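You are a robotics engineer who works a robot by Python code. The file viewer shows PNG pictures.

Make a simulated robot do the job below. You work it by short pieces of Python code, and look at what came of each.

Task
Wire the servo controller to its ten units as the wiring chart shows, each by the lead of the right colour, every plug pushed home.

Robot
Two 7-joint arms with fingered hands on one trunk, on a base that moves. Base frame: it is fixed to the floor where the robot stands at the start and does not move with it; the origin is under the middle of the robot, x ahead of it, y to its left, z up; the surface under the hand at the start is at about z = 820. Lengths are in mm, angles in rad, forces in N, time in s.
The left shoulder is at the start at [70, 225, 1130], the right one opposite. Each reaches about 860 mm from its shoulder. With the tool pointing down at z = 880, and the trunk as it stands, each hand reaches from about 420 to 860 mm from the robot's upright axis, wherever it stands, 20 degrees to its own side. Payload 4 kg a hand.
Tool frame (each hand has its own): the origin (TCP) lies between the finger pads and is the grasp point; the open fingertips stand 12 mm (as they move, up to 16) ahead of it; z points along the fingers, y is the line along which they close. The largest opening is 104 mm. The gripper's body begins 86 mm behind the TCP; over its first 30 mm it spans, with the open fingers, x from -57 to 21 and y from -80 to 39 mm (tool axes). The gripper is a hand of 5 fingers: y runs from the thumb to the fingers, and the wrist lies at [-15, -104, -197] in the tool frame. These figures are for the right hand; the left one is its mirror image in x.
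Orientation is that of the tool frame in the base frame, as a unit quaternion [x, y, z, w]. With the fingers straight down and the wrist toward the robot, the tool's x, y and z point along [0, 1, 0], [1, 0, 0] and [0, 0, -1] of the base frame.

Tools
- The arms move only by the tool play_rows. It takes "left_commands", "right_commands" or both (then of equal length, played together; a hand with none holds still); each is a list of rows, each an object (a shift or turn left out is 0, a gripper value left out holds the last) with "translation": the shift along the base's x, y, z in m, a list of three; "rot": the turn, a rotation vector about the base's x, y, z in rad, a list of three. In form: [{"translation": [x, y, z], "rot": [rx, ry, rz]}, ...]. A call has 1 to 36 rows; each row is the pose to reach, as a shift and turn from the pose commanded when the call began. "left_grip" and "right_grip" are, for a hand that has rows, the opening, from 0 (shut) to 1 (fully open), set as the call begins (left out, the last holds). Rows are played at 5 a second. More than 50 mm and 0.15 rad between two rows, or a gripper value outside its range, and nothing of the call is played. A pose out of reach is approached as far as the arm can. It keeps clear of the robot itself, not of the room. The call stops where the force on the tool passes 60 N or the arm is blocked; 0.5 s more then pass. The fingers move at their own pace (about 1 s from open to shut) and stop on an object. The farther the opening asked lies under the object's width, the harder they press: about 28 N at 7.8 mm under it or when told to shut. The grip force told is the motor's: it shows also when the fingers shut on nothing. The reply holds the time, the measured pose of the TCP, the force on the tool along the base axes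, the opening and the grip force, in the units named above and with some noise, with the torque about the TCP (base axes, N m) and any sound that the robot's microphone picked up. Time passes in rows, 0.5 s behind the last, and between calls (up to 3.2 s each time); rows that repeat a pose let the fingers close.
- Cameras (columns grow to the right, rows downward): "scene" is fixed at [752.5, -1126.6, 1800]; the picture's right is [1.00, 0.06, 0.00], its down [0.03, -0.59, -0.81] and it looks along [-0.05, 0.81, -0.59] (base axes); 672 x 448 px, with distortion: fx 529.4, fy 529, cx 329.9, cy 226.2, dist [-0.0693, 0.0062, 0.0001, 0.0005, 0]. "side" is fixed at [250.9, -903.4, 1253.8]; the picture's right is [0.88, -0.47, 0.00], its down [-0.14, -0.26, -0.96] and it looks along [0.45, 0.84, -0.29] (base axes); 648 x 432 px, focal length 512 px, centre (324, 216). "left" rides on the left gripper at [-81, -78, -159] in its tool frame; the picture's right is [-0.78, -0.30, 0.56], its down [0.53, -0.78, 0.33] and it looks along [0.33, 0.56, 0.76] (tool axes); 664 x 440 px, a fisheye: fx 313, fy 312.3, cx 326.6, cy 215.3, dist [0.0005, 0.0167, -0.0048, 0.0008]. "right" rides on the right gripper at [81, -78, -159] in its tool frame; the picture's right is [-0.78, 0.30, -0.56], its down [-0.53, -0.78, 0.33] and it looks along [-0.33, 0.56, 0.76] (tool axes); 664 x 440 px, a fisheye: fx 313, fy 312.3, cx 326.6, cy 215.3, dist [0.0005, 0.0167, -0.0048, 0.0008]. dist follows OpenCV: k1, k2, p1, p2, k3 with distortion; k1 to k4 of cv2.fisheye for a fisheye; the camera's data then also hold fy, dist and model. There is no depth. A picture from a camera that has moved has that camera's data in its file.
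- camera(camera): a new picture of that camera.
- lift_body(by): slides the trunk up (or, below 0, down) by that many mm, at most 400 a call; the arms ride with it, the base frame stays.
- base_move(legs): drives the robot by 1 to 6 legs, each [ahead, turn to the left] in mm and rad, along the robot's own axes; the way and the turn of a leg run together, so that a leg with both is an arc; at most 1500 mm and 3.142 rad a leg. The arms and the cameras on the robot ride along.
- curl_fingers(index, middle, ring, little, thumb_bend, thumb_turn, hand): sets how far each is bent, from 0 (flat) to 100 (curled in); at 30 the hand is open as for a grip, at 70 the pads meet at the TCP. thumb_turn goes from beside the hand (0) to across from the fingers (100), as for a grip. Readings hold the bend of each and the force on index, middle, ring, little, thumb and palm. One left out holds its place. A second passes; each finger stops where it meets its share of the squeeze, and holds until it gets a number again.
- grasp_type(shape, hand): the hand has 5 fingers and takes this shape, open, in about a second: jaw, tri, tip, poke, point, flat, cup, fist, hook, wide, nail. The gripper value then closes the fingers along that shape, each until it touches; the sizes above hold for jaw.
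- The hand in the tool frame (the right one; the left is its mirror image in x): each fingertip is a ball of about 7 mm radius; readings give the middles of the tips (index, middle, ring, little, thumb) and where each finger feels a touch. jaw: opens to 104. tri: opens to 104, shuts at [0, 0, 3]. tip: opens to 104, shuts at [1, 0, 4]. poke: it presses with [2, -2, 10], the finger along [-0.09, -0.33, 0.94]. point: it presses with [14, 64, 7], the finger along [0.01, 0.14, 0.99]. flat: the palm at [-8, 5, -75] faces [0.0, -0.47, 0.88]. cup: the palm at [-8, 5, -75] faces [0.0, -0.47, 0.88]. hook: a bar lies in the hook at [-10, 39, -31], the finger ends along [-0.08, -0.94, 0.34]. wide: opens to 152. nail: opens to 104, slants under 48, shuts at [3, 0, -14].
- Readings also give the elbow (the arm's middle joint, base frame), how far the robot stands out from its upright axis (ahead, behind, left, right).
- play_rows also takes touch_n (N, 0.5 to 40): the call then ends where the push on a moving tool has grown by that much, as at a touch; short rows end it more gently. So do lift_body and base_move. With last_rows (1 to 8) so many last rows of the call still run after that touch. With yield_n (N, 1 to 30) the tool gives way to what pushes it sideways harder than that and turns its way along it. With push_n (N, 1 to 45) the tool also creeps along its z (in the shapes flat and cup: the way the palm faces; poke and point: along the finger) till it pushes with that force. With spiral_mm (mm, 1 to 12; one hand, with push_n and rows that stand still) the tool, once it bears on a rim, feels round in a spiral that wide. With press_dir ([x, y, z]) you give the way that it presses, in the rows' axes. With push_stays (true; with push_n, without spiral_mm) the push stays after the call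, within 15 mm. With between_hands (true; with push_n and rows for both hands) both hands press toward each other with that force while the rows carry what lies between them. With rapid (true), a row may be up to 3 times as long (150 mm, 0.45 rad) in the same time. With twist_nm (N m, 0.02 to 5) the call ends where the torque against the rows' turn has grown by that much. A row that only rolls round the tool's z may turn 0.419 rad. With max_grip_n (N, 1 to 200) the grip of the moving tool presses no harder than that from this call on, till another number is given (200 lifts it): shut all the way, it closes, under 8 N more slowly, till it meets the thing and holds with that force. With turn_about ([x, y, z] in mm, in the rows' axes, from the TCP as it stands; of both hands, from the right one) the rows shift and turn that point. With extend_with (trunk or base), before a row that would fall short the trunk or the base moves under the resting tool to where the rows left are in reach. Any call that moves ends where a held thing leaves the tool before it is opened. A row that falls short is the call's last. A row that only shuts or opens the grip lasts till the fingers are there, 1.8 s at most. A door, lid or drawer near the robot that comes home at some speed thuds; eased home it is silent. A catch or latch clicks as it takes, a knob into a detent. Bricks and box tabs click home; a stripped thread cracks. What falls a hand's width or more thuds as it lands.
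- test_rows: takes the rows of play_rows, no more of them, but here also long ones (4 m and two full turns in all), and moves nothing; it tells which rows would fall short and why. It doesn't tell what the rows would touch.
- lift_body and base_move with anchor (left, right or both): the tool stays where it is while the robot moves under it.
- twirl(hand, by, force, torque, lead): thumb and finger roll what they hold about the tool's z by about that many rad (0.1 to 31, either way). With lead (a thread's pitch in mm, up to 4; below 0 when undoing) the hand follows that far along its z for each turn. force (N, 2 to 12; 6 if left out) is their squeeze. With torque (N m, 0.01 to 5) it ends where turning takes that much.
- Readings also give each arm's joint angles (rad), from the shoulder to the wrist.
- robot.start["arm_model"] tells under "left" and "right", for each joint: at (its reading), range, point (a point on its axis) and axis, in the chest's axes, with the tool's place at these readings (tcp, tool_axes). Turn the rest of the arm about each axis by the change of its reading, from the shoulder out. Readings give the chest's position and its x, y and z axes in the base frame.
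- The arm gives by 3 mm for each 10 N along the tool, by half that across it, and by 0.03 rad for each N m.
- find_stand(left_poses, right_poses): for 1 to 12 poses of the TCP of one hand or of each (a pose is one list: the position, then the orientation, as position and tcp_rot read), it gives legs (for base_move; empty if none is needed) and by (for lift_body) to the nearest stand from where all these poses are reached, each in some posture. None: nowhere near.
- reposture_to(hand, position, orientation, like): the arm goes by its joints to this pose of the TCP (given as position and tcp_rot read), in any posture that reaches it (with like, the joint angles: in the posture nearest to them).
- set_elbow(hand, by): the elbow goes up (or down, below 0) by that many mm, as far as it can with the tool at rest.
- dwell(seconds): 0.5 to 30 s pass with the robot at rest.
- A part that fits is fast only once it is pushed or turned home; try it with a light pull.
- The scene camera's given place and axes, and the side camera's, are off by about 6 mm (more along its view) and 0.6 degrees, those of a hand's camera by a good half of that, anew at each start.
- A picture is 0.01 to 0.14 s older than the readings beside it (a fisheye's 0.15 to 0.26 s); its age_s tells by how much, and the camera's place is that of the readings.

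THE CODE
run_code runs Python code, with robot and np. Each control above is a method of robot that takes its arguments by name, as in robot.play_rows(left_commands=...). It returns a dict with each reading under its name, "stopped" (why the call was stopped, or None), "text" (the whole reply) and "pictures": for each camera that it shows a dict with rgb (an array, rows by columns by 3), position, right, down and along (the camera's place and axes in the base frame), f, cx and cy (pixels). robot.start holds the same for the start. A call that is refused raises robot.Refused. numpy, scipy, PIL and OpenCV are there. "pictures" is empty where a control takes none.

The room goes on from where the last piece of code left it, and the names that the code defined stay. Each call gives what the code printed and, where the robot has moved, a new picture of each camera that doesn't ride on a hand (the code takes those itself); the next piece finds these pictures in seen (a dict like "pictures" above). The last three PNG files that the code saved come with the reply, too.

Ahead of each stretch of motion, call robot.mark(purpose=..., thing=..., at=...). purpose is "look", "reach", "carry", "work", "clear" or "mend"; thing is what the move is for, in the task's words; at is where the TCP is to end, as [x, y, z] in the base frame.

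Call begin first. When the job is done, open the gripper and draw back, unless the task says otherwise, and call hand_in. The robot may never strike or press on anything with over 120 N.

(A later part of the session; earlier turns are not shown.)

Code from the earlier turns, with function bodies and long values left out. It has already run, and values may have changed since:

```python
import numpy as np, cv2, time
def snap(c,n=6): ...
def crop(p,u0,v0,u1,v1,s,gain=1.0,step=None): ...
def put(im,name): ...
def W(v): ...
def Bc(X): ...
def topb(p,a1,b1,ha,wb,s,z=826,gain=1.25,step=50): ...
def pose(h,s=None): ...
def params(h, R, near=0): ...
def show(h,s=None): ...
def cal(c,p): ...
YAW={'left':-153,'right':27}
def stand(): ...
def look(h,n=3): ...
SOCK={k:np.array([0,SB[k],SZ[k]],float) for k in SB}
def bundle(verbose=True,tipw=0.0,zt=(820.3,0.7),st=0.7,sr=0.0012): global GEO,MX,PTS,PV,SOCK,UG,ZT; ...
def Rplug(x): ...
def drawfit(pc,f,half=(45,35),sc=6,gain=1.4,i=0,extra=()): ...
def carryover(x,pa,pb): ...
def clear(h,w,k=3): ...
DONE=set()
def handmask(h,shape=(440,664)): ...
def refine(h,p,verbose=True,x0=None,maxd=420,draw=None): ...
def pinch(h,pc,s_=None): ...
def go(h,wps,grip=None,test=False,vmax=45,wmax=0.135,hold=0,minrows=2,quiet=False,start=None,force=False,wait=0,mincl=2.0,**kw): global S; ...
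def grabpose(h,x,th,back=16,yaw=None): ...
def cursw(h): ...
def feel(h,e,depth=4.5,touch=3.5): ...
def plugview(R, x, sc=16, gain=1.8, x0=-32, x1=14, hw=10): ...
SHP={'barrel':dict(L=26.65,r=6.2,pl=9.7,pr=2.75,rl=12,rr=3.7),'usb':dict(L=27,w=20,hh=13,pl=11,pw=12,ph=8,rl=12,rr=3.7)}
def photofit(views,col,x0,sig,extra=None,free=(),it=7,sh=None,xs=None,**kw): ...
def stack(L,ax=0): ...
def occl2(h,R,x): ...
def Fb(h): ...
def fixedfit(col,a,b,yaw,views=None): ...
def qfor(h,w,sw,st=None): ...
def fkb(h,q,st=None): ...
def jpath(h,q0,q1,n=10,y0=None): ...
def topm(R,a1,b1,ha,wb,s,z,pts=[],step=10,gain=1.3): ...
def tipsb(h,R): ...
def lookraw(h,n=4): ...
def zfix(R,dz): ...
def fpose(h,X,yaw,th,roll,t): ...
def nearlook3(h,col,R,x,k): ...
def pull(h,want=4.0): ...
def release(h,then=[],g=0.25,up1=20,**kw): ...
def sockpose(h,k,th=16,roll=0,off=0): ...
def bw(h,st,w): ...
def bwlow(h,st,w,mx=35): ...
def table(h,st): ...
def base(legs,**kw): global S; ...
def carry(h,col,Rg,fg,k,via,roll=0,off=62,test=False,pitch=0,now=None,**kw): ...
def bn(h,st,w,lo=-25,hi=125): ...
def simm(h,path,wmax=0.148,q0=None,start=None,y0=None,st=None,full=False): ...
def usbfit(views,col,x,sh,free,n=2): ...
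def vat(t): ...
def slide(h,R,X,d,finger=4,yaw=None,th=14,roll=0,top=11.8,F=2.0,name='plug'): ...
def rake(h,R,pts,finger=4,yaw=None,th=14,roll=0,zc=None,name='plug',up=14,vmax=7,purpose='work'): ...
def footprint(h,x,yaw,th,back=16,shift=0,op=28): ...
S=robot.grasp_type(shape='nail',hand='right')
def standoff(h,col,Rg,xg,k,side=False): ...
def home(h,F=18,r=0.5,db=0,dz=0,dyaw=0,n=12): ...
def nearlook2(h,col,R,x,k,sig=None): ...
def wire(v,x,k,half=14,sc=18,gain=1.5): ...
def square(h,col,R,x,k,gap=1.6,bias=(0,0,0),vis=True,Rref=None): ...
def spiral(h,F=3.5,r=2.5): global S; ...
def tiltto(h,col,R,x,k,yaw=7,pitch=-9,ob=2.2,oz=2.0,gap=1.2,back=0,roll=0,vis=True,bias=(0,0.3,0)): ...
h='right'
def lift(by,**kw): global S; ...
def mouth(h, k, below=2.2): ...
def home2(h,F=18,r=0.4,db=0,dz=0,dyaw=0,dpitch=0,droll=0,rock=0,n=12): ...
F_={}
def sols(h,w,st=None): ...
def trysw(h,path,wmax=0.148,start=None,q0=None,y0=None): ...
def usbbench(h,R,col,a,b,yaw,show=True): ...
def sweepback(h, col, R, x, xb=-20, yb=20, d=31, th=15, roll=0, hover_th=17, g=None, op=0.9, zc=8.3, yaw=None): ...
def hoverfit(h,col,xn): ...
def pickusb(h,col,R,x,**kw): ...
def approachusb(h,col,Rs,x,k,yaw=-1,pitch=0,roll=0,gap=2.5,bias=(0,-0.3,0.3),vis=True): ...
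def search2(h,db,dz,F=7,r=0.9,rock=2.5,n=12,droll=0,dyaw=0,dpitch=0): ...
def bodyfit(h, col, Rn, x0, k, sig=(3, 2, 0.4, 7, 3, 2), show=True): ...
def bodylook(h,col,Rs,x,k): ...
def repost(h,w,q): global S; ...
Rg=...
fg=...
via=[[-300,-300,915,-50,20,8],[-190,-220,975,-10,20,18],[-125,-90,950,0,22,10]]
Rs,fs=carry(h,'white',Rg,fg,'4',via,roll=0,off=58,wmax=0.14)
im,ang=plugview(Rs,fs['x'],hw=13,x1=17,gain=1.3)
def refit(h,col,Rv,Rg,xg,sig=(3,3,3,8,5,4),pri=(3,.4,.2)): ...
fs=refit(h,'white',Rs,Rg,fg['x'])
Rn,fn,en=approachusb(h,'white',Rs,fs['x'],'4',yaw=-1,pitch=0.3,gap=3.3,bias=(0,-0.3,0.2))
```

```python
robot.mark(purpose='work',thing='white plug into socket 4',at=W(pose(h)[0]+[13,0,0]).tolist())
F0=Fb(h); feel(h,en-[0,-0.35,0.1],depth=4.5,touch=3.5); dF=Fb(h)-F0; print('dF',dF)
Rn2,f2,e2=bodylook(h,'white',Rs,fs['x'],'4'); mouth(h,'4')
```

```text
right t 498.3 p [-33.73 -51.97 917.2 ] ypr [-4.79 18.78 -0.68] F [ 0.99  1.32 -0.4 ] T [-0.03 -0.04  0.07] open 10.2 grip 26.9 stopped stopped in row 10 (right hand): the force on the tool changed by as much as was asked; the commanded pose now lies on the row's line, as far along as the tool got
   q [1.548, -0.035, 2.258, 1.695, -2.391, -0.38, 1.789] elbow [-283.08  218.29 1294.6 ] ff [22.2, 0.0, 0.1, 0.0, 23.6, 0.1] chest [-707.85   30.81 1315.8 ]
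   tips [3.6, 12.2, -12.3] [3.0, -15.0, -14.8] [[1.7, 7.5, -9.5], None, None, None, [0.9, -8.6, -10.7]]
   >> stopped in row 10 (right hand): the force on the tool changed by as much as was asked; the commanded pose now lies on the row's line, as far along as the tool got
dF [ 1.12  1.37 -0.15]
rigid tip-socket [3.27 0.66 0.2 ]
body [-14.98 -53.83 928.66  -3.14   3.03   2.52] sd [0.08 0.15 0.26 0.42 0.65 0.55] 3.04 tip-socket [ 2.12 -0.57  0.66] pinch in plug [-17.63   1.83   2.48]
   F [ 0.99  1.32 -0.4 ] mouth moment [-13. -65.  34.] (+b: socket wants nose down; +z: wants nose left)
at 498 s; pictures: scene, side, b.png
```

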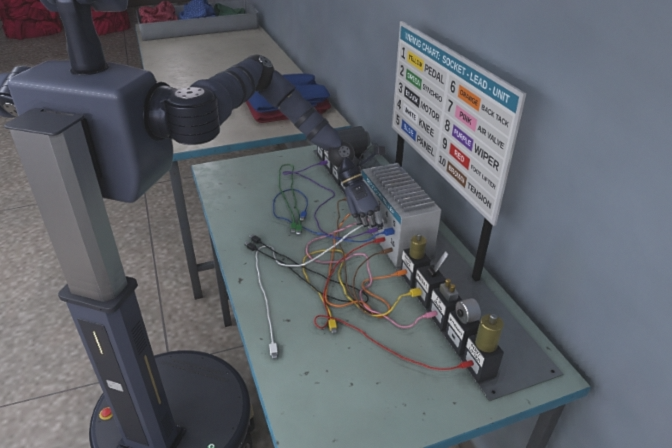

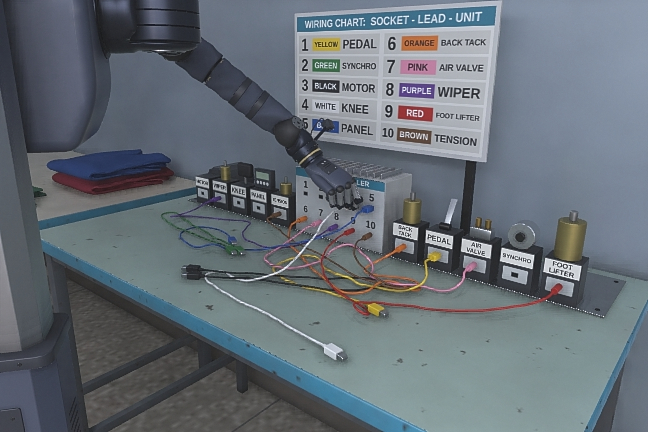

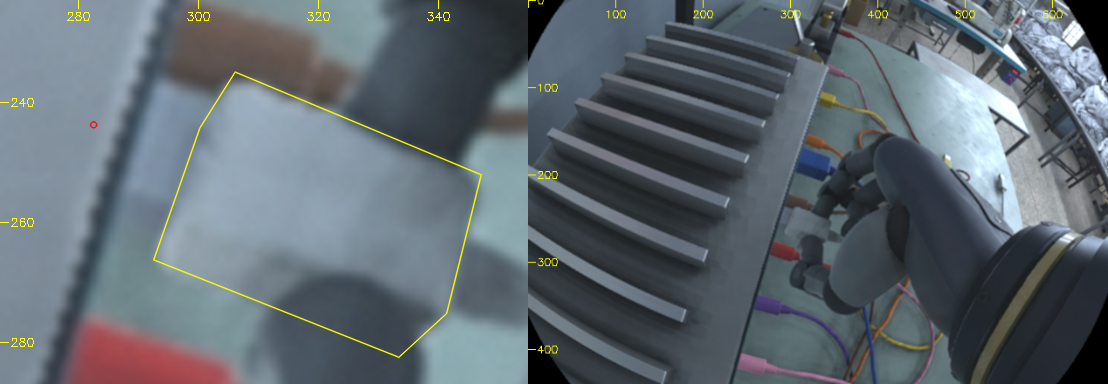

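```python
ok=home2(h,F=17,r=0.35,db=0.0,dz=0,dyaw=-1.0,rock=2.0,n=14); print(ok); mouth(h,'4')
Rn3,f3,e3=bodylook(h,'white',Rs,fs['x'],'4')
if ok: pull(h)
```

```text
right t 501.3 p [-21.66 -53.72 916.  ] ypr [-6.08 18.41 -0.65] F [-16.35   1.4   -0.8 ] T [-0.04 -0.2   0.03] open 10.2 grip 27.5 stopped None
   q [1.513, -0.019, 2.217, 1.627, -2.368, -0.45, 1.791] elbow [-281.    210.13 1285.4 ] ff [24.0, 0.0, 0.0, 0.1, 25.6, 0.1] chest [-711.99   31.81 1314.3 ]
   tips [3.6, 12.2, -12.3] [1.8, -13.9, -14.9] [[-0.3, 7.6, -9.9], None, None, None, [0.4, -8.9, -10.9]]
   >> heard: snap
True
   F [-15.96   1.88  -0.24] mouth moment [-19. -19. -20.] (+b: socket wants nose down; +z: wants nose left)
rigid tip-socket [14.62 -1.73  0.17]
body [ -5.81 -55.21 928.39  -1.     2.64   2.05] sd [0.13 0.27 0.29 0.8  1.24 0.76] 2.91 tip-socket [11.31 -1.51  0.32] pinch in plug [-15.94   1.63   2.48]
right t 503.3 p [-24.93 -53.75 916.7 ] ypr [-5.47 18.67 -0.55] F [ 2.2   0.59 -0.3 ] T [0.01 0.01 0.11] open 9.9 grip 28.0 stopped None
   q [1.525, -0.031, 2.227, 1.66, -2.354, -0.421, 1.772] elbow [-283.58  210.46 1289.3 ] ff [23.3, 0.0, 0.0, 0.0, 24.2, 0.0] chest [-706.41   32.15 1314.9 ]
   tips [4.0, 11.3, -13.6] [4.6, -14.7, -14.5] [[1.1, 8.0, -12.2], None, None, None, [1.7, -9.3, -10.7]]
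pull: force -16.0 -> 1.8 moved [-3.27 -0.02  0.7 ]
at 503 s; pictures: scene, side, b.png
```

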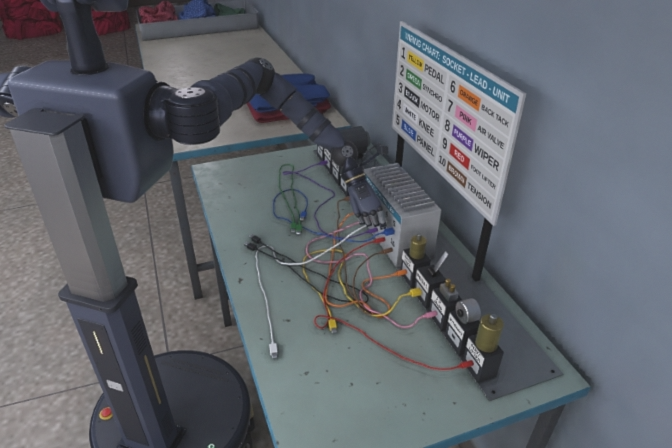

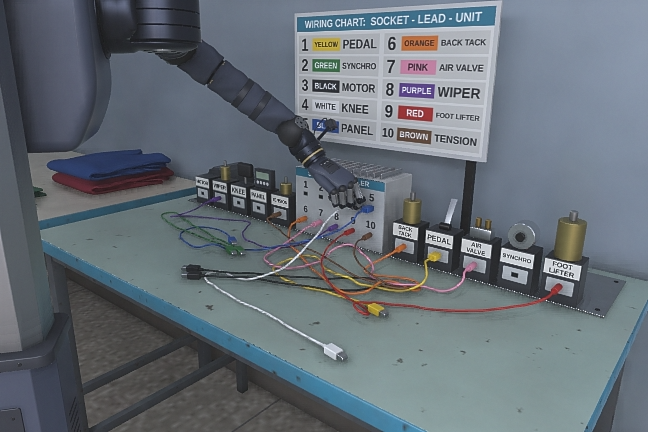

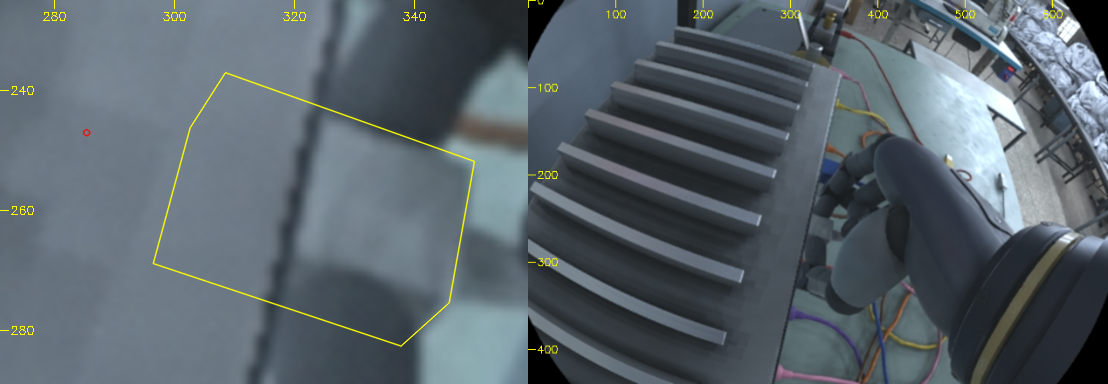

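```python
DONE.add('4')
robot.mark(purpose='clear',thing='white plug in socket 4',at=W([-110,-40,965]).tolist())
release(h,then=[[-112,-40,965,5,22,0]],g=0.185,hold=1)
P=look(h,4); R1=refine(h,P); R1['h']=h; R1['S']=P['S']
def seatusb(col,k,R1):
    x0=np.r_[SOCK[k],0,0,0]; f=photofit([(R1,handmask(R1['h']))],col,x0,[3,.3,.3,1,1,1],sh=dict(SHP['usb'],pl=0.3),xmin=-32,it=7); print('seat',col,k,'gap',round(SOCK[k][0]-f['x'][0],2),f['x'][3:],round(f['rms'],2)); return f
f=seatusb('white','4',R1); put(stack([drawfit(R1,f,(48,34),7,gain=1.4),crop(R1,0,0,664,440,1,1.3,100)],1),'a.png')
sc_=cal('scene',snap('scene',8)); sd_=cal('side',snap('side',8))
put(stack([topb(sc_,-80,550,400,700,1.8,gain=1.5),topb(sd_,-80,550,400,700,1.8,gain=1.3)]),'b.png')
```

```text
right t 506.0 p [-113.67  -35.54  966.4 ] ypr [ 4.6  21.85 -0.02] F [ 0.07 -0.35  0.2 ] T [-0.01  0.02 -0.03] open 19.2 grip 0.0 stopped None
   q [1.822, -0.122, 2.473, 2.136, -2.351, 0.054, 1.609] elbow [-315.25  229.01 1384.1 ] ff [0.0, 0.1, 0.0, 0.0, 0.1, 0.0] chest [-707.29   31.88 1316.3 ]
refine n 167 ['1', '2', '3', 'BACK', 'PEDAL', 'ctrl'] [ 2.56  1.   -0.48] [-0.01 -0.04 -0.07] sd [0.28 0.32 0.24] med 0.12 bias [ 0.26 -0.09]
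seat white 4 gap -0.07 [-0.34 -1.72 -0.5 ] 3.33
at 506 s; pictures: scene, side, a.png, b.png
```

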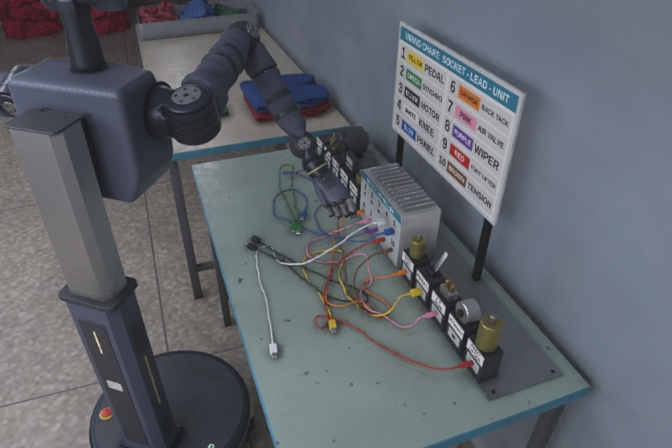

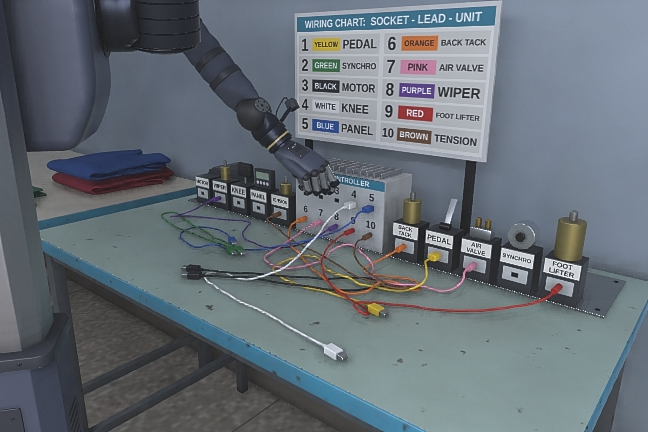

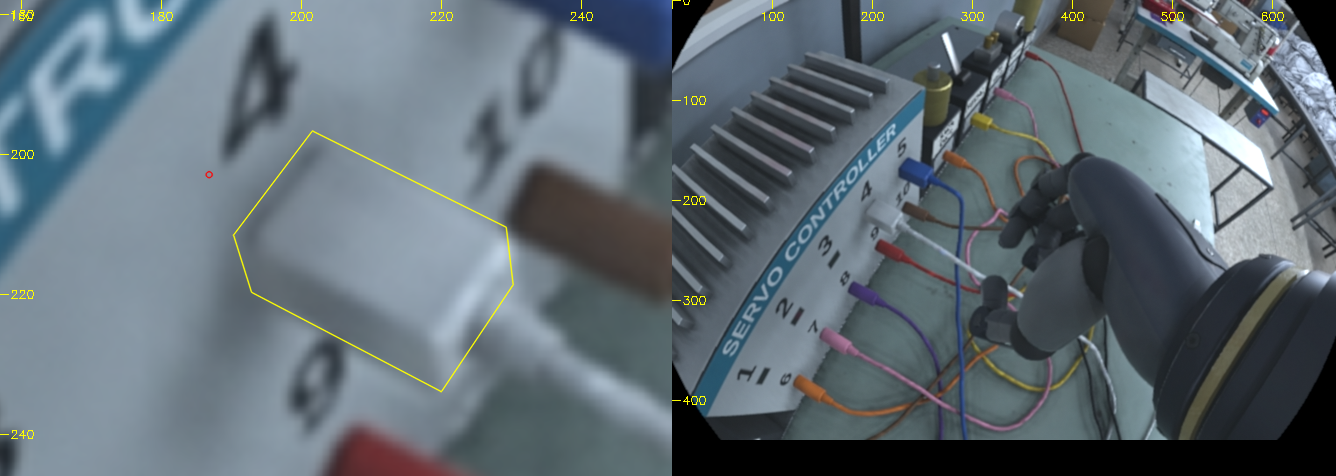

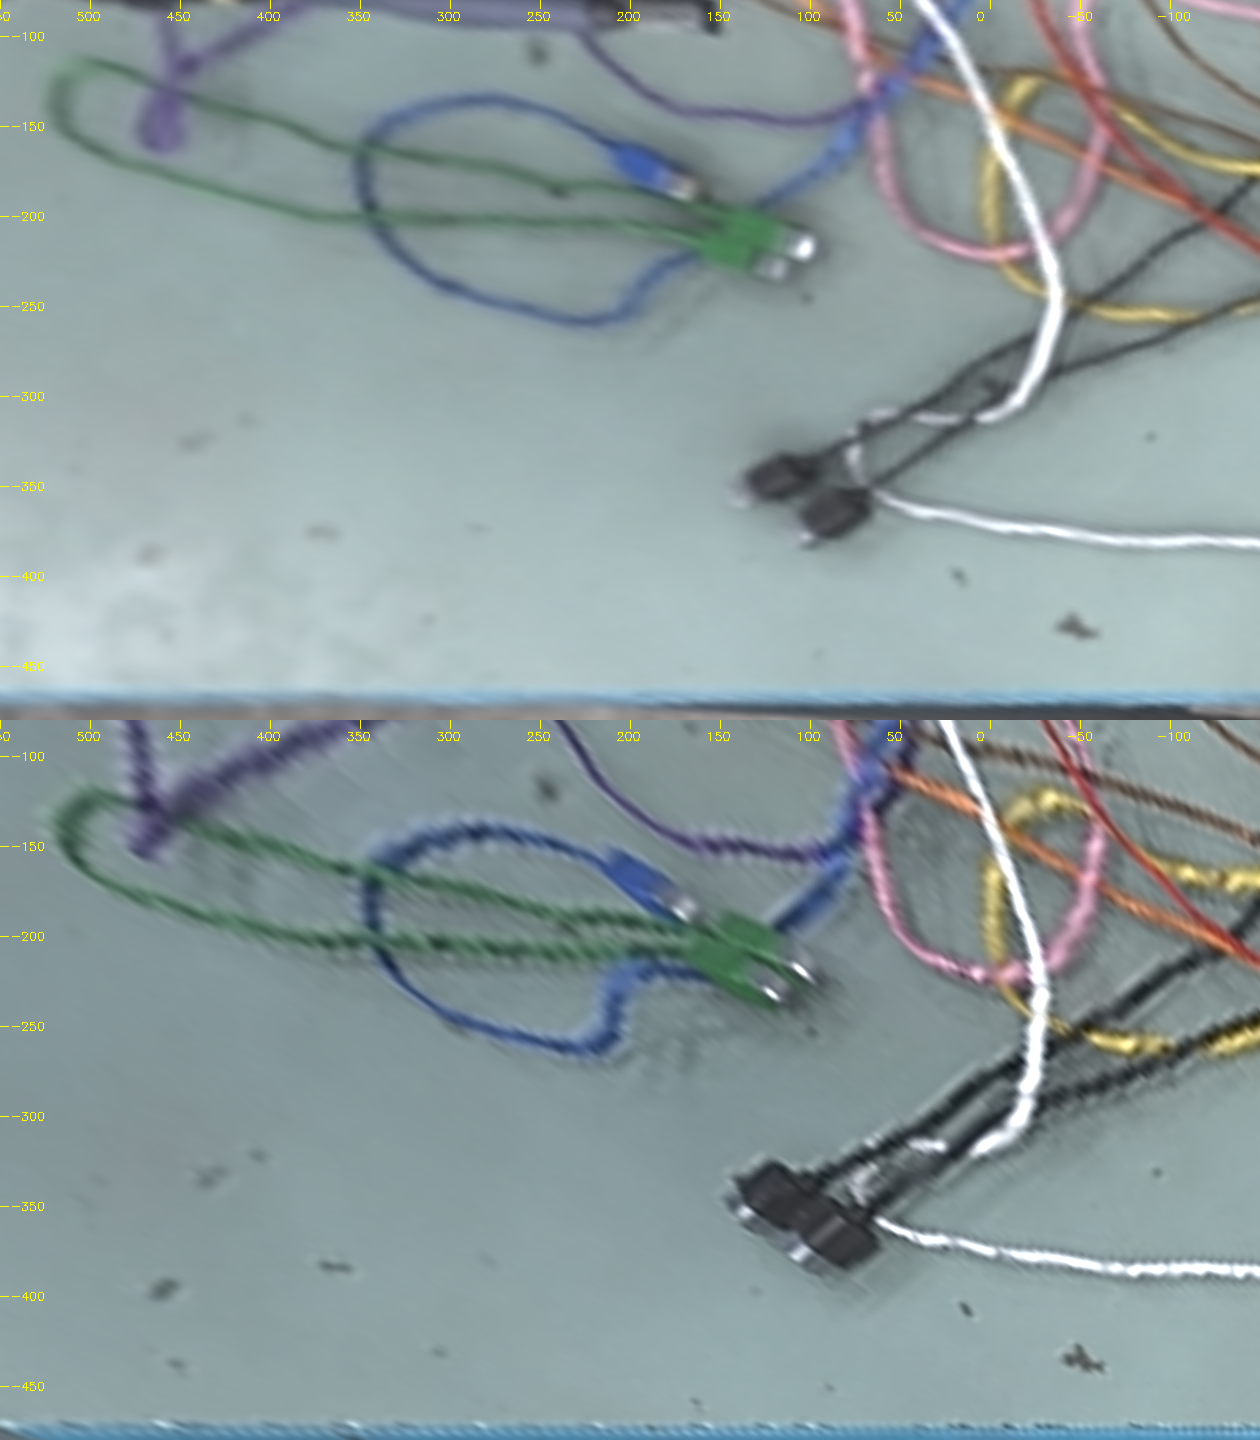

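```python
F_['K1']=fixedfit('black',-350,128,114)['x']; F_['K2']=fixedfit('black',-371,97,116)['x']
xk=F_['K1']; hov=fpose(h,np.r_[xk[:2]+(Rplug(xk)@[-14,18,0])[:2],ZT+9.5+32],112,15,0,[0,53.4,4]); print(hov)
sols(h,hov)
for sw in (55,100):
    q1,m=qfor(h,hov,sw); print(q1,m); jpath(h,S[h+'_joint angles'],q1)
```

```text
black [-351.15  127.35  825.57  115.77] 0.4 30
black [-372.28   97.34  825.57  122.89] 0.12 20
[-410.4    85.95  864.74  112.     15.      0.  ]
  sw -40 [-1.03 -0.15 -0.    2.41 -0.18 -0.69  0.58] 0.1 1132
  sw -20 [-1.01  0.16 -0.15  2.41 -0.43 -0.79  1.05] 0.1 1126
  sw 0 [-0.93  0.47 -0.33  2.41 -0.58 -0.96  1.43] 0.1 1124
  sw 20 [-0.76  0.76 -0.57  2.41 -0.63 -1.15  1.75] 0.1 1126
  sw 40 [-0.42  0.98 -0.99  2.41 -0.62 -1.35  2.03] 0.1 1132
  sw 60 [ 0.18  1.07 -1.65  2.41 -0.56 -1.53  2.31] 0.1 1142
  sw 80 [ 0.73  0.94 -2.27  2.41 -0.44 -1.69  2.6 ] 0.1 1154
[ 0.01  1.07 -1.47  2.41 -0.58 -1.49  2.24] 0.10402881630326011
0.0 [-112.  -37.  967.] [ 5. 22. -0.] [(103.9, 'tipT', 'ctrl')] elbow [-314.  228. 1383.]
0.1 [-100. -223. 1067.] [-23.  39. -11.] [(114.8, 'thIP', 'ctrl')] elbow [-275.  207. 1330.]
0.2 [-121. -336. 1219.] [-45.  64. -11.] [(252.0, 'thIP', 'chart')] elbow [-245.  177. 1278.]
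0.3 [-148. -357. 1390.] [-54.  92.  -3.] [(276.1, 'thIP', 'chart')] elbow [-226.  140. 1231.]
0.4 [-164. -284. 1540.] [-47. 118.   2.] [(313.6, 'wrist', 'chart')] elbow [-216.   97. 1189.]
0.5 [-165. -132. 1630.] [-30. 139.  -5.] [(336.3, 'flange', 'chart')] elbow [-214.   51. 1155.]
0.6 [-159.   62. 1621.] [-10. 147. -24.] [(335.3, 'lit', 'chart')] elbow [-218.    1. 1128.]
0.7 [-167.  240. 1495.] [ 20. 131. -46.] [(302.7, 'lit', 'chart')] elbow [-226.  -53. 1111.]
0.8 [-209.  332. 1274.] [ 71.  83. -50.] [(335.9, 'lit', 'chart')] elbow [-238. -108. 1106.]
0.9 [-295.  280. 1029.] [104.  43. -29.] [(269.4, 'lit', 'TENSIONtop')] elbow [-249. -162. 1115.]
1.0 [-411.   86.  865.] [112.  15.   0.] [(354.9, 'litMCP', 'ctrl')] elbow [-259. -211. 1139.]
[ 1.02  0.7  -2.63  2.41 -0.28 -1.81  2.92] -0.06867820462895713
0.0 [-112.  -37.  967.] [ 5. 22. -0.] [(103.9, 'tipT', 'ctrl')] elbow [-314.  228. 1383.]
0.1 [ -65. -211. 1127.] [-27.  49.  -3.] [(142.7, 'thIP', 'fins')] elbow [-285.  212. 1365.]
0.2 [ -90. -306. 1322.] [-44.  80.  12.] [(226.0, 'thIP', 'chart')] elbow [-262.  195. 1349.]
0.3 [-157. -304. 1514.] [-36. 115.  30.] [(314.4, 'lit', 'chart')] elbow [-245.  180. 1332.]
0.4 [-239. -208. 1668.] [ -7. 155.  29.] [(407.1, 'litMCP', 'chart')] elbow [-232.  166. 1313.]
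0.5 [-321.  -31. 1747.] [ 18. 176.   6.] [(490.7, 'litMCP', 'chart')] elbow [-222.  151. 1289.]
0.6 [-392.  185. 1711.] [ 40. 170. -23.] [(529.6, 'litMCP', 'chart')] elbow [-214.  134. 1262.]
0.7 [-440.  368. 1543.] [ 75. 135. -40.] [(531.7, 'litMCP', 'chart')] elbow [-207.  111. 1233.]
0.8 [-459.  432. 1279.] [107.  89. -31.] [(479.9, 'litMCP', 'WIPERtop')] elbow [-202.   81. 1204.]
0.9 [-447.  327. 1015.] [116.  52. -12.] [(393.5, 'litMCP', 'TENSIONtop')] elbow [-198.   43. 1181.]
1.0 [-411.   86.  865.] [112.  15.   0.] [(354.9, 'litMCP', 'ctrl')] elbow [-195.    1. 1166.]
at 506 s; pictures: none, as the robot has not moved
```

```python
def jdev(h,q0,q1,n=16):
    P=[];C=[];E=[];y=YAW[h]
    for f in np.linspace(0,1,n+1):
        p,Rr,pts=fkb(h,np.array(q0)+f*(np.array(q1)-q0)); e=params(h,Rr,y); y=e[0]; P.append(p); C.append(clear(h,np.r_[p,e],1)[0][0]); E.append(pts[3])
    P=np.array(P); d=P[-1]-P[0]; t=np.clip((P-P[0])@d/(d@d+1e-9),0,1); return np.linalg.norm(P-P[0]-t[:,None]*d,axis=1).max(),P[:,2].min(),min(C),np.array(E)[:,2].min(),P
q0=np.array(S[h+'_joint angles'])
for sw in (-60,-40,-20,0,20):
    q1,m=qfor(h,hov+[0,0,20,0,0,0],sw); print(sw,q1,round(m,2),np.round(jdev(h,q0,q1)[:4]))
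res_=[]
for a in (-150,-200,-250):
  for b in (-100,-40,30,100):
    for z in (920,960):
      for yw in (10,30,50,70):
        for sw in (-40,-20,0,20):
            wv=np.array([a,b,z,yw,20,5.]); q1,m=qfor(h,wv,sw)
            if m>0.1:
                dv=jdev(h,q0,q1,8); res_.append((round(dv[0]),round(dv[1]),round(dv[2]),round(dv[3]),round(m,2),a,b,z,yw,sw))
for r in sorted(res_)[:12]: print(r)
```

```text
-60 [-1.03 -0.47  0.13  2.48  0.11 -0.72  0.06] -0.07 [ 291.  885.  104. 1000.]
-40 [-1.05 -0.15 -0.01  2.48 -0.18 -0.73  0.57] 0.04 [355. 885. 104. 988.]
-20 [-1.03  0.17 -0.15  2.48 -0.42 -0.84  1.02] 0.04 [421. 885. 104. 989.]
0 [-0.95  0.48 -0.32  2.48 -0.56 -1.    1.4 ] 0.04 [ 482.  885.  104. 1003.]
20 [-0.78  0.77 -0.56  2.48 -0.62 -1.19  1.71] 0.04 [ 546.  885.  102. 1030.]
(84, 880, 104, 1045, np.float64(0.15), -200, -100, 920, 70, -40)
(99, 890, 103, 1038, np.float64(0.22), -150, -100, 920, 70, -40)
(117, 940, 104, 1042, np.float64(0.13), -150, -100, 960, 50, -40)
(118, 912, 103, 1041, np.float64(0.21), -150, -100, 960, 70, -40)
(124, 920, 103, 1001, np.float64(0.19), -150, -100, 920, 70, -20)
(139, 937, 103, 1001, np.float64(0.21), -150, -100, 960, 70, -20)
(150, 960, 104, 1003, np.float64(0.14), -150, -100, 960, 50, -20)
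(174, 960, 104, 1001, np.float64(0.12), -150, -100, 960, 10, -20)
(175, 920, 82, 988, np.float64(0.22), -150, -100, 920, 70, 0)
(183, 957, 95, 986, np.float64(0.21), -150, -100, 960, 70, 0)
(192, 960, 87, 1002, np.float64(0.13), -150, -40, 960, 70, -20)
(200, 920, 96, 992, np.float64(0.16), -150, -100, 920, 50, 0)
at 506 s; pictures: none, as the robot has not moved
```

```python
st=stand()
xg1=np.array([-213,118,825.6,252,0,0.]); 
T_={'hovK':hov,'sweepK':hov-[0,0,32,0,0,0],'K1':grabpose(h,xk+[25,10,0,-8,0,0],22),'3':sockpose(h,'3',22),'3off':sockpose(h,'3',22,off=58),'G':grabpose(h,xg1,22),'2':sockpose(h,'2',22),'1':sockpose(h,'1',22),'Y2':grabpose(h,F_['Y2'],22),'SYN':sockpose(h,'SYNCHRO',22),'W2':grabpose(h,F_['W2'],22)}
print('     '+' '.join('%6s'%k for k in T_))
for z in (1316,1345,1370,1400): print(z,' '.join('%6.2f'%bn(h,st[:3]+(z,),w_,lo=-60) for w_ in T_.values()))
s2=st[:3]+(1372,)
def jdev(h,q0,q1,n=16,st=None):
    P=[];C=[];E=[];y=YAW[h]
    for f in np.linspace(0,1,n+1):
        p,Rr,pts=fkb(h,np.array(q0)+f*(np.array(q1)-q0),st); e=params(h,Rr,y); y=e[0]; P.append(p); C.append(clear(h,np.r_[p,e],1)[0][0]); E.append(pts[3])
    P=np.array(P); d=P[-1]-P[0]; t=np.clip((P-P[0])@d/(d@d+1e-9),0,1); return np.linalg.norm(P-P[0]-t[:,None]*d,axis=1).max(),P[:,2].min(),min(C),np.array(E)[:,2].min(),P
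res_=[]
for a in (-200,-250,-300,-350):
  for b in (-100,-40,30):
    for z in (930,970):
      for yw in (50,70,90,110):
        for sw in (-40,-20,0):
            wv=np.array([a,b,z,yw,20,5.]); q1,m=qfor(h,wv,sw,s2)
            if m>0.1:
                dv=jdev(h,q0,q1,8,s2); res_.append((round(dv[0]),round(dv[1]),round(dv[2]),round(dv[3]),round(float(m),2),a,b,z,yw,sw))
for r in sorted(res_)[:14]: print(r)
```

```text
hovK sweepK     K1      3   3off      G      2      1     Y2    SYN     W2
1316   0.10   0.21   0.37   0.38   0.29   0.67   0.34   0.33   0.42   0.89   0.39
1345   0.20   0.32   0.47   0.39   0.33   0.67   0.38   0.34   0.43   0.91   0.39
1370   0.29   0.41   0.57   0.43   0.34   0.57   0.39   0.38   0.45   0.67   0.39
1400   0.40   0.52   0.69   0.47   0.38   0.25   0.44   0.40   0.55   0.37   0.38
(57, 888, 112, 1099, 0.17, -250, -100, 930, 90, -40)
(61, 906, 112, 1098, 0.12, -200, -100, 930, 70, -40)
(62, 895, 112, 1091, 0.25, -200, -100, 930, 90, -40)
(64, 902, 112, 1054, 0.12, -200, -100, 930, 110, -20)
(70, 900, 112, 1097, 0.1, -250, -40, 930, 110, -40)
(71, 919, 112, 1113, 0.1, -250, -100, 970, 70, -40)
(76, 912, 112, 1059, 0.17, -200, -100, 930, 90, -20)
(78, 920, 112, 1067, 0.13, -250, -100, 970, 90, -20)
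(81, 932, 112, 1100, 0.14, -200, -100, 970, 70, -40)
(83, 918, 112, 1094, 0.13, -200, -100, 970, 90, -40)
(86, 907, 112, 1089, 0.15, -200, -40, 930, 110, -40)
(93, 935, 112, 1058, 0.21, -200, -100, 970, 90, -20)
(111, 916, 112, 1047, 0.15, -250, -100, 930, 110, 0)
(123, 940, 112, 1045, 0.1, -250, -100, 970, 110, 0)
at 506 s; pictures: none, as the robot has not moved
```

```python
robot.mark(purpose='reach',thing='black plug',at=W(hov[:3]-[0,0,32]).tolist())
lift(56)
wv=np.array([-230,-60,970,95,20,5.]); q1,m=qfor(h,wv,-30); print(q1,m); jpath(h,S[h+'_joint angles'],q1,8)
dv=jdev(h,S[h+'_joint angles'],q1); print(dv[:4])
if dv[0]<110 and dv[1]>905 and m>0.08:
    repost(h,wv,q1); o,Pm=trysw(h,[[-350,40,915,108,17,2],hov])
```

```text
right t 507.2 p [-112.27  -36.35 1022.  ] ypr [ 4.57 21.83 -0.01] F [-0.3   0.56  0.1 ] T [-0.01  0.05 -0.01] open 19.2 grip 0.0 stopped None
   q [1.826, -0.124, 2.473, 2.14, -2.337, 0.052, 1.593] elbow [-316.82  229.13 1438.8 ] ff [0.1, 0.1, 0.1, 0.0, 0.0, 0.1] chest [-707.04   29.38 1370.2 ]
[ 0.45 -0.31  1.84  2.32  0.3  -1.84 -0.79] 0.09568491072440516
0.0 [-113.  -39. 1022.] [ 5. 22. -0.] [(112.4, 'tipT', 'ctrl')] elbow [-315.  226. 1438.]
0.12 [-178. -103.  996.] [-4. 10. -6.] [(161.6, 'thIP', 'ctrl')] elbow [-316.  234. 1383.]
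0.25 [-229. -135.  975.] [-9.  3. -5.] [(172.0, 'cam', 'fins')] elbow [-323.  236. 1327.]
0.38 [-254. -147.  954.] [-9. -1. -0.] [(170.8, 'cam', 'ctrl')] elbow [-336.  229. 1274.]
0.5 [-252. -147.  937.] [-3. -1.  8.] [(175.4, 'cam', 'ctrl')] elbow [-354.  216. 1223.]
0.62 [-235. -139.  931.] [13.  4. 15.] [(189.1, 'cam', 'ctrl')] elbow [-377.  196. 1177.]
0.75 [-217. -120.  937.] [36. 11. 17.] [(175.6, 'idxMCP', 'ctrl')] elbow [-405.  170. 1137.]
0.88 [-212.  -92.  952.] [64. 18. 13.] [(162.2, 'idxMCP', 'ctrl')] elbow [-436.  140. 1104.]
1.0 [-230.  -60.  970.] [95. 20.  5.] [(177.3, 'idxPIP', 'ctrl')] elbow [-470.  106. 1079.]
(np.float64(96.20216479607365), np.float64(930.7433360318041), 112.4, np.float64(1078.8623587653783))
right t 511.4 p [-229.28  -60.46  970.  ] ypr [94.76 19.73  4.82] F [ 0.49 -0.64  0.6 ] T [-0.01  0.   -0.01] open 19.2 grip 0.0 stopped None
   q [1.066, 0.051, 2.304, 2.323, -0.213, -1.874, -1.573] elbow [-291.83  157.48 1200.8 ] ff [0.0, 0.1, 0.0, 0.1, 0.0, 0.1] chest [-707.49   29.35 1370.4 ]
8 [1.88 0.   0.   0.11 2.31 0.14 1.06] err 310 end [ 1.07 -0.4   2.57  2.34  0.55 -1.6  -1.94] clr (189.2, 'idxPIP', 'ctrl') dq 0.16 right hand would fall short: row 4, 5, 6, 7, 8 (row 4: the arm would meet the robot's body; short by 5.0 mm and 0.0 rad; another posture of the arm re
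at 511 s; pictures: scene, side
```

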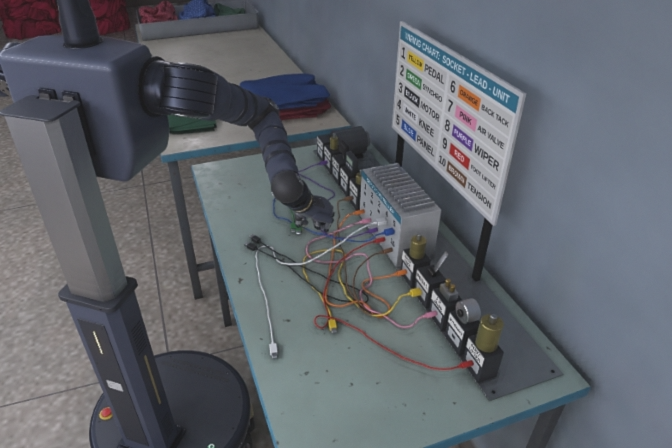

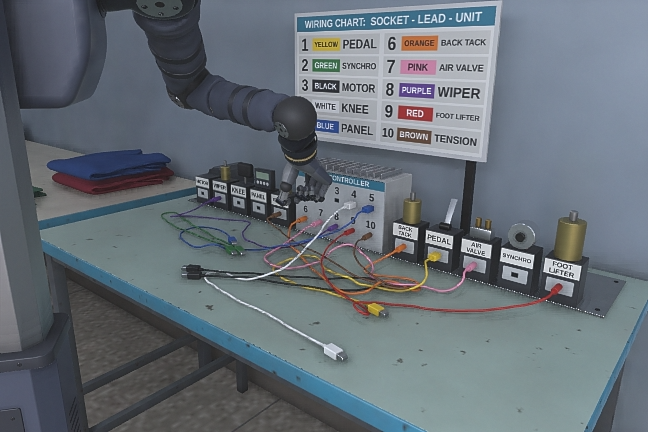

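```python
hov2=hov+[0,0,10,0,0,0]
sols(h,hov2); q0=np.array(S[h+'_joint angles']); print(cursw(h)[0])
for sw in (-30,0,20,45):
    q1,m=qfor(h,hov2,sw); print(sw,q1,round(m,2),np.round(jdev(h,q0,q1)[:4]))
q1,m=qfor(h,hov2,20); jpath(h,q0,q1,8)
sols(h,np.r_[pose(h)[0],params(h,pose(h)[1],YAW[h])])
```

```text
sw -40 [-0.98 -0.15  0.01  2.25 -0.2  -0.59  0.6 ] 0.18 1171
  sw -20 [-0.95  0.16 -0.16  2.25 -0.48 -0.7   1.11] 0.2 1165
  sw 0 [-0.87  0.45 -0.35  2.25 -0.62 -0.87  1.5 ] 0.26 1163
  sw 20 [-0.7   0.72 -0.62  2.25 -0.67 -1.07  1.81] 0.26 1165
  sw 40 [-0.37  0.93 -1.03  2.25 -0.65 -1.27  2.09] 0.26 1171
  sw 60 [ 0.16  1.01 -1.64  2.25 -0.57 -1.45  2.36] 0.26 1179
  sw 80 [ 0.66  0.9  -2.22  2.25 -0.45 -1.61  2.65] 0.26 1190
-75
-30 [-0.97  0.   -0.07  2.25 -0.36 -0.64  0.87] 0.18 [ 257.  875.   93. 1041.]
0 [-0.87  0.45 -0.35  2.25 -0.62 -0.87  1.5 ] 0.26 [ 328.  875.  108. 1057.]
20 [-0.7   0.72 -0.62  2.25 -0.67 -1.07  1.81] 0.26 [ 375.  875.  130. 1078.]
45 [-0.25  0.97 -1.17  2.25 -0.63 -1.32  2.16] 0.26 [ 446.  875.  136. 1116.]
0.0 [-230.  -63.  970.] [95. 20.  5.] [(177.3, 'idxPIP', 'ctrl')] elbow [-292.  157. 1200.]
0.12 [-172. -182. 1033.] [78.  5.  3.] [(148.9, 'idxPIP', 'ctrl')] elbow [-293.  103. 1150.]
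0.25 [-108. -240. 1128.] [68. -5. -9.] [(199.4, 'tipT', 'BACKtop')] elbow [-301.   44. 1113.]
0.38 [ -44. -219. 1218.] [ 66. -10. -24.] [(175.6, 'idxPIP', 'chart')] elbow [-316.  -17. 1089.]
0.5 [   2. -128. 1258.] [ 74. -12. -38.] [(140.2, 'idxPIP', 'chart')] elbow [-334.  -78. 1078.]
0.62 [   5.   -2. 1221.] [ 88. -12. -44.] [(144.9, 'idxPIP', 'chart')] elbow [-355. -139. 1080.]
0.75 [ -61.  104. 1111.] [101.  -7. -39.] [(130.4, 'tipT', 'fins')] elbow [-376. -197. 1096.]
0.88 [-205.  141.  973.] [109.   4. -24.] [(177.5, 'lit', 'ctrl')] elbow [-395. -250. 1124.]
1.0 [-410.   86.  875.] [112.  15.   0.] [(354.8, 'litMCP', 'ctrl')] elbow [-409. -297. 1165.]
  sw -160 [ 2.1   1.06  2.42  2.32 -0.72 -1.17 -2.77] 0.14 1433
  sw -100 [ 1.33  0.31  2.45  2.32 -0.44 -1.74 -1.96] 0.12 1283
  sw -80 [ 1.12  0.09  2.33  2.32 -0.25 -1.85 -1.64] 0.16 1215
  sw -60 [ 0.88 -0.11  2.17  2.32 -0.03 -1.9  -1.3 ] 0.11 1151
  sw -40 [ 0.6  -0.26  1.96  2.32  0.19 -1.87 -0.95] 0.14 1099
  sw -20 [ 0.28 -0.34  1.71  2.32  0.4  -1.78 -0.63] 0.06 1065
  sw 0 [-0.05 -0.34  1.44  2.32  0.55 -1.62 -0.34] 0.06 1053
  sw 20 [-0.36 -0.26  1.18  2.32  0.66 -1.44 -0.07] 0.14 1065
  sw 40 [-0.64 -0.11  0.97  2.32  0.72 -1.23  0.19] 0.19 1099
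  sw 60 [-0.88  0.09  0.81  2.32  0.72 -1.01  0.47] 0.19 1151
  sw 80 [-1.09  0.31  0.69  2.32  0.63 -0.8   0.79] 0.06 1215
at 511 s; pictures: none, as the robot has not moved
```

```python
S=robot.set_elbow(hand=h,by=-160); show(h); print(cursw(h)[0],[l for l in S['text'].split('\n') if not l.startswith(('left_','right_','clock','trunk','robot x','stands','chest'))])
for via in ([[-350,40,915,108,17,2]],[[-290,60,930,105,17,0]]):
    o,Pm=trysw(h,via+[hov])
```

```text
right t 512.5 p [-229.71  -60.17  969.9 ] ypr [94.75 20.04  5.01] F [0.3 0.2 0.3] T [-0.02  0.01  0.01] open 19.2 grip 0.1 stopped None
   q [0.693, -0.208, 2.033, 2.323, 0.117, -1.901, -1.065] elbow [-406.14  144.6  1113.9 ] ff [0.0, 0.1, 0.0, 0.1, 0.0, 0.0] chest [-709.23   30.63 1369.7 ]
-45 ['right hand out of reach, approached as far as the arm can: row 1']
8 [1.85 0.   0.   0.11 2.32 0.12 1.06] err 302 end [ 1.07 -0.4   2.57  2.34  0.54 -1.6  -1.94] clr (189.4, 'idxPIP', 'ctrl') dq 0.29 right hand would fall short: row 4, 5, 6, 7, 8 (row 4: the arm would meet the robot's body; short by 7.0 mm and 0.017 rad; another posture of the arm 
9 [1.79 0.   0.   0.13 2.32 0.15 1.06] err 302 end [ 1.07 -0.4   2.57  2.34  0.54 -1.6  -1.94] clr (180.4, 'idxPIP', 'ctrl') dq 0.29 right hand would fall short: row 5, 6, 7, 8, 9 (row 5: the arm would meet the robot's body; short by 32.0 mm and 0.035 rad; another posture of the arm
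at 513 s; pictures: scene, side
```

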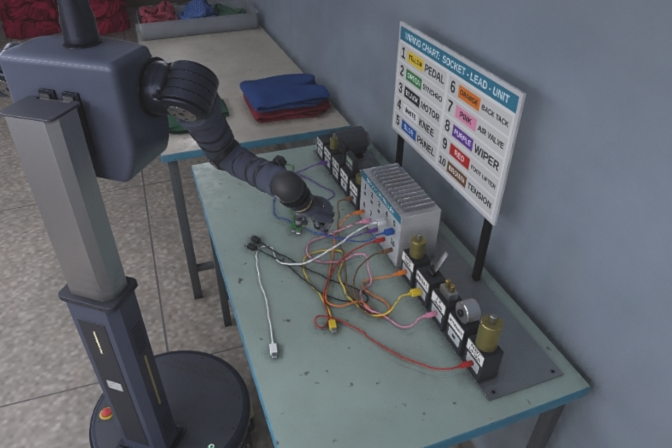

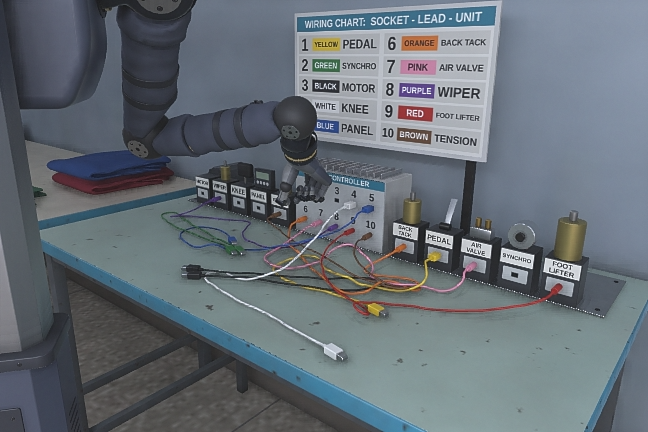

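```python
q0=np.array(S[h+'_joint angles']); st=stand(); res_=[]
def elb(q0,q1):
    return min(np.linalg.norm(fkb(h,q0+f*(q1-q0))[2][3][:2]-np.array(st[:2])) for f in np.linspace(0,1,9))
for a in (-170,-230,-290,-340):
  for b in (-60,0,60,120):
    for z in (910,950):
      for yw in (80,105):
        for sw in (0,25,50):
            wv=np.array([a,b,z,yw,18,0.]); q1,m=qfor(h,wv,sw)
            if m>0.12:
                dv=jdev(h,q0,q1,8); res_.append((round(dv[0]),round(dv[1]),round(dv[2]),round(dv[3]),round(elb(q0,q1)),round(float(m),2),a,b,z,yw,sw))
for r in sorted([r for r in res_ if r[4]>205])[:25]: print(r)
print(np.linalg.norm(Bc(S['right_elbow'])[:2]-np.array(st[:2])), [round(np.linalg.norm(fkb(h,qfor(h,np.r_[pose(h)[0],95,20,5],s)[0])[2][3][:2]-np.array(st[:2]))) for s in (-45,-30,-15,0,15,30,45)])
```

```text
(81, 950, 97, 1040, 220, 0.36, -170, -60, 950, 105, 25)
(90, 910, 87, 1040, 213, 0.33, -170, -60, 910, 105, 25)
(121, 910, 71, 1040, 220, 0.37, -170, 0, 910, 105, 25)
(121, 950, 87, 1039, 227, 0.36, -170, 0, 950, 105, 25)
(128, 910, 85, 1041, 207, 0.32, -230, 60, 910, 105, 25)
(129, 950, 88, 1040, 218, 0.26, -170, 0, 950, 80, 25)
(129, 950, 106, 1040, 212, 0.2, -230, 60, 950, 105, 25)
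(130, 910, 69, 1040, 212, 0.35, -170, 0, 910, 80, 25)
(130, 950, 113, 1040, 220, 0.13, -290, 120, 950, 80, 0)
(130, 950, 117, 1040, 209, 0.27, -230, -60, 950, 105, 50)
(132, 910, 90, 1040, 220, 0.25, -290, 120, 910, 80, 0)
(138, 950, 88, 1039, 248, 0.41, -170, -60, 950, 105, 50)
(143, 910, 108, 1040, 226, 0.16, -340, 60, 910, 80, 0)
(147, 910, 82, 1040, 231, 0.27, -230, 60, 910, 80, 25)
(148, 950, 90, 1039, 241, 0.28, -170, -60, 950, 80, 50)
(148, 950, 106, 1040, 234, 0.15, -230, 60, 950, 80, 25)
(150, 910, 57, 1039, 240, 0.45, -170, 60, 910, 105, 25)
(150, 910, 65, 1039, 246, 0.49, -170, -60, 910, 105, 50)
(150, 910, 105, 1041, 212, 0.18, -290, 0, 910, 80, 50)
(150, 950, 81, 1039, 247, 0.34, -170, 60, 950, 105, 25)
(155, 910, 88, 1039, 230, 0.33, -230, 0, 910, 105, 50)
(156, 910, 57, 1039, 246, 0.39, -170, 60, 910, 80, 25)
(156, 950, 83, 1040, 251, 0.27, -170, 60, 950, 80, 25)
(157, 910, 101, 1039, 240, 0.19, -290, 60, 910, 80, 25)
(158, 910, 65, 1039, 238, 0.4, -170, -60, 910, 80, 50)
323.8103457272482 [317, 251, 190, 150, 154, 199, 259]
at 513 s; pictures: none, as the robot has not moved
```

```python
wv=np.array([-230,55,950,105,18,0.])
for s in (30,45,60): print(s,np.round(jdev(h,q0,qfor(h,wv,s)[0])[:4]))
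q1,m=qfor(h,wv,32); repost(h,wv,q1); print(cursw(h)[0])
o,Pm=trysw(h,[[-350,80,905,110,16,0],hov])
```

```text
30 [ 139.  950.  105. 1039.]
45 [ 182.  950.  106. 1040.]
60 [ 227.  950.  109. 1042.]
right t 515.7 p [-230.65   54.61  950.2 ] ypr [104.76  17.96  -0.03] F [-0.09 -0.72 -0.2 ] T [0.01 0.01 0.  ] open 19.2 grip 0.2 stopped None
   q [-0.606, 0.002, 0.55, 2.313, 0.401, -1.068, 0.358] elbow [-582.86 -192.55 1090.4 ] ff [0.0, 0.0, 0.0, 0.0, 0.0, 0.0] chest [-707.54   30.25 1371.5 ]
29
7 [0.21 0.03 2.05 0.16 2.5  0.96 2.66] err 0 end [-0.94 -0.37  0.15  2.22  0.08 -0.55  0.16] clr (195.7, 'idxPIP', 'ctrl') dq 0.12 every row is in reach
at 516 s; pictures: scene, side
```

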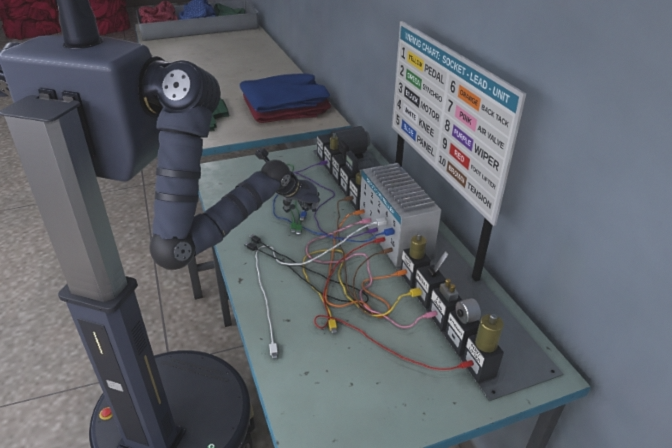

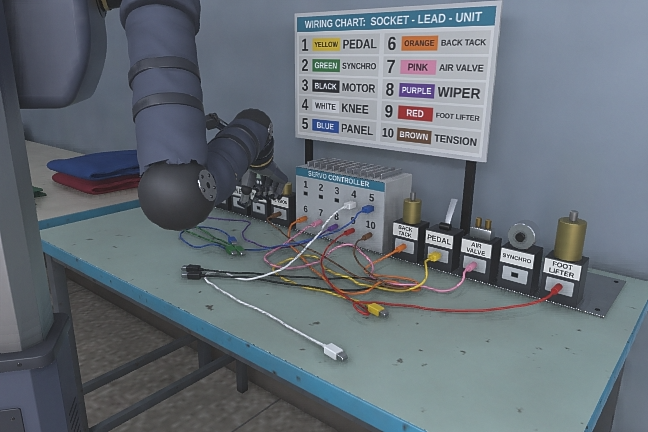

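```python
Rgr=zfix(lookraw(h),-2.3); put(np.hstack([topm(Rgr,-110,290,190,230,3.6,ZT+8),cv2.resize(crop(Rgr,0,0,664,440,1,1.3,100),(1032,684))]),'b.png')
go(h,[[-350,80,905,110,16,0],hov],grip=0.9,hold=3,vmax=38)
R=zfix(lookraw(h),-2.3)
fa=usbbench(h,R,'black',*F_['K1'][[0,1,3]]); fb=usbbench(h,R,'black',*F_['K2'][[0,1,3]])
put(stack([np.hstack([drawfit(R,fa,(60,40),4,gain=1.5),drawfit(R,fb,(60,40),4,gain=1.5)]),np.hstack([topm(R,-280,190,150,170,2.8,ZT+6),cv2.resize(crop(R,0,0,664,440,1,1.3,100),(634,420))])]),'a.png')
```

```text
right t 518.1 p [-409.85   85.67  865.5 ] ypr [112.14  14.99  -0.16] F [ 0.16 -0.39 -0.6 ] T [-0.   -0.01  0.01] open 94.5 grip 0.2 stopped None
   q [-0.958, 0.068, -0.099, 2.22, -0.41, -0.627, 0.984] elbow [-624.37 -269.12 1163.9 ] ff [0.1, 0.0, 0.0, 0.0, 0.0, 0.0] chest [-707.58   30.15 1371.5 ]
black [-350.74  127.67  825.57  116.34] 3.21 1208
black [-371.64   96.37  825.57  122.2 ] 2.79 1526
at 518 s; pictures: scene, side, b.png, a.png
```

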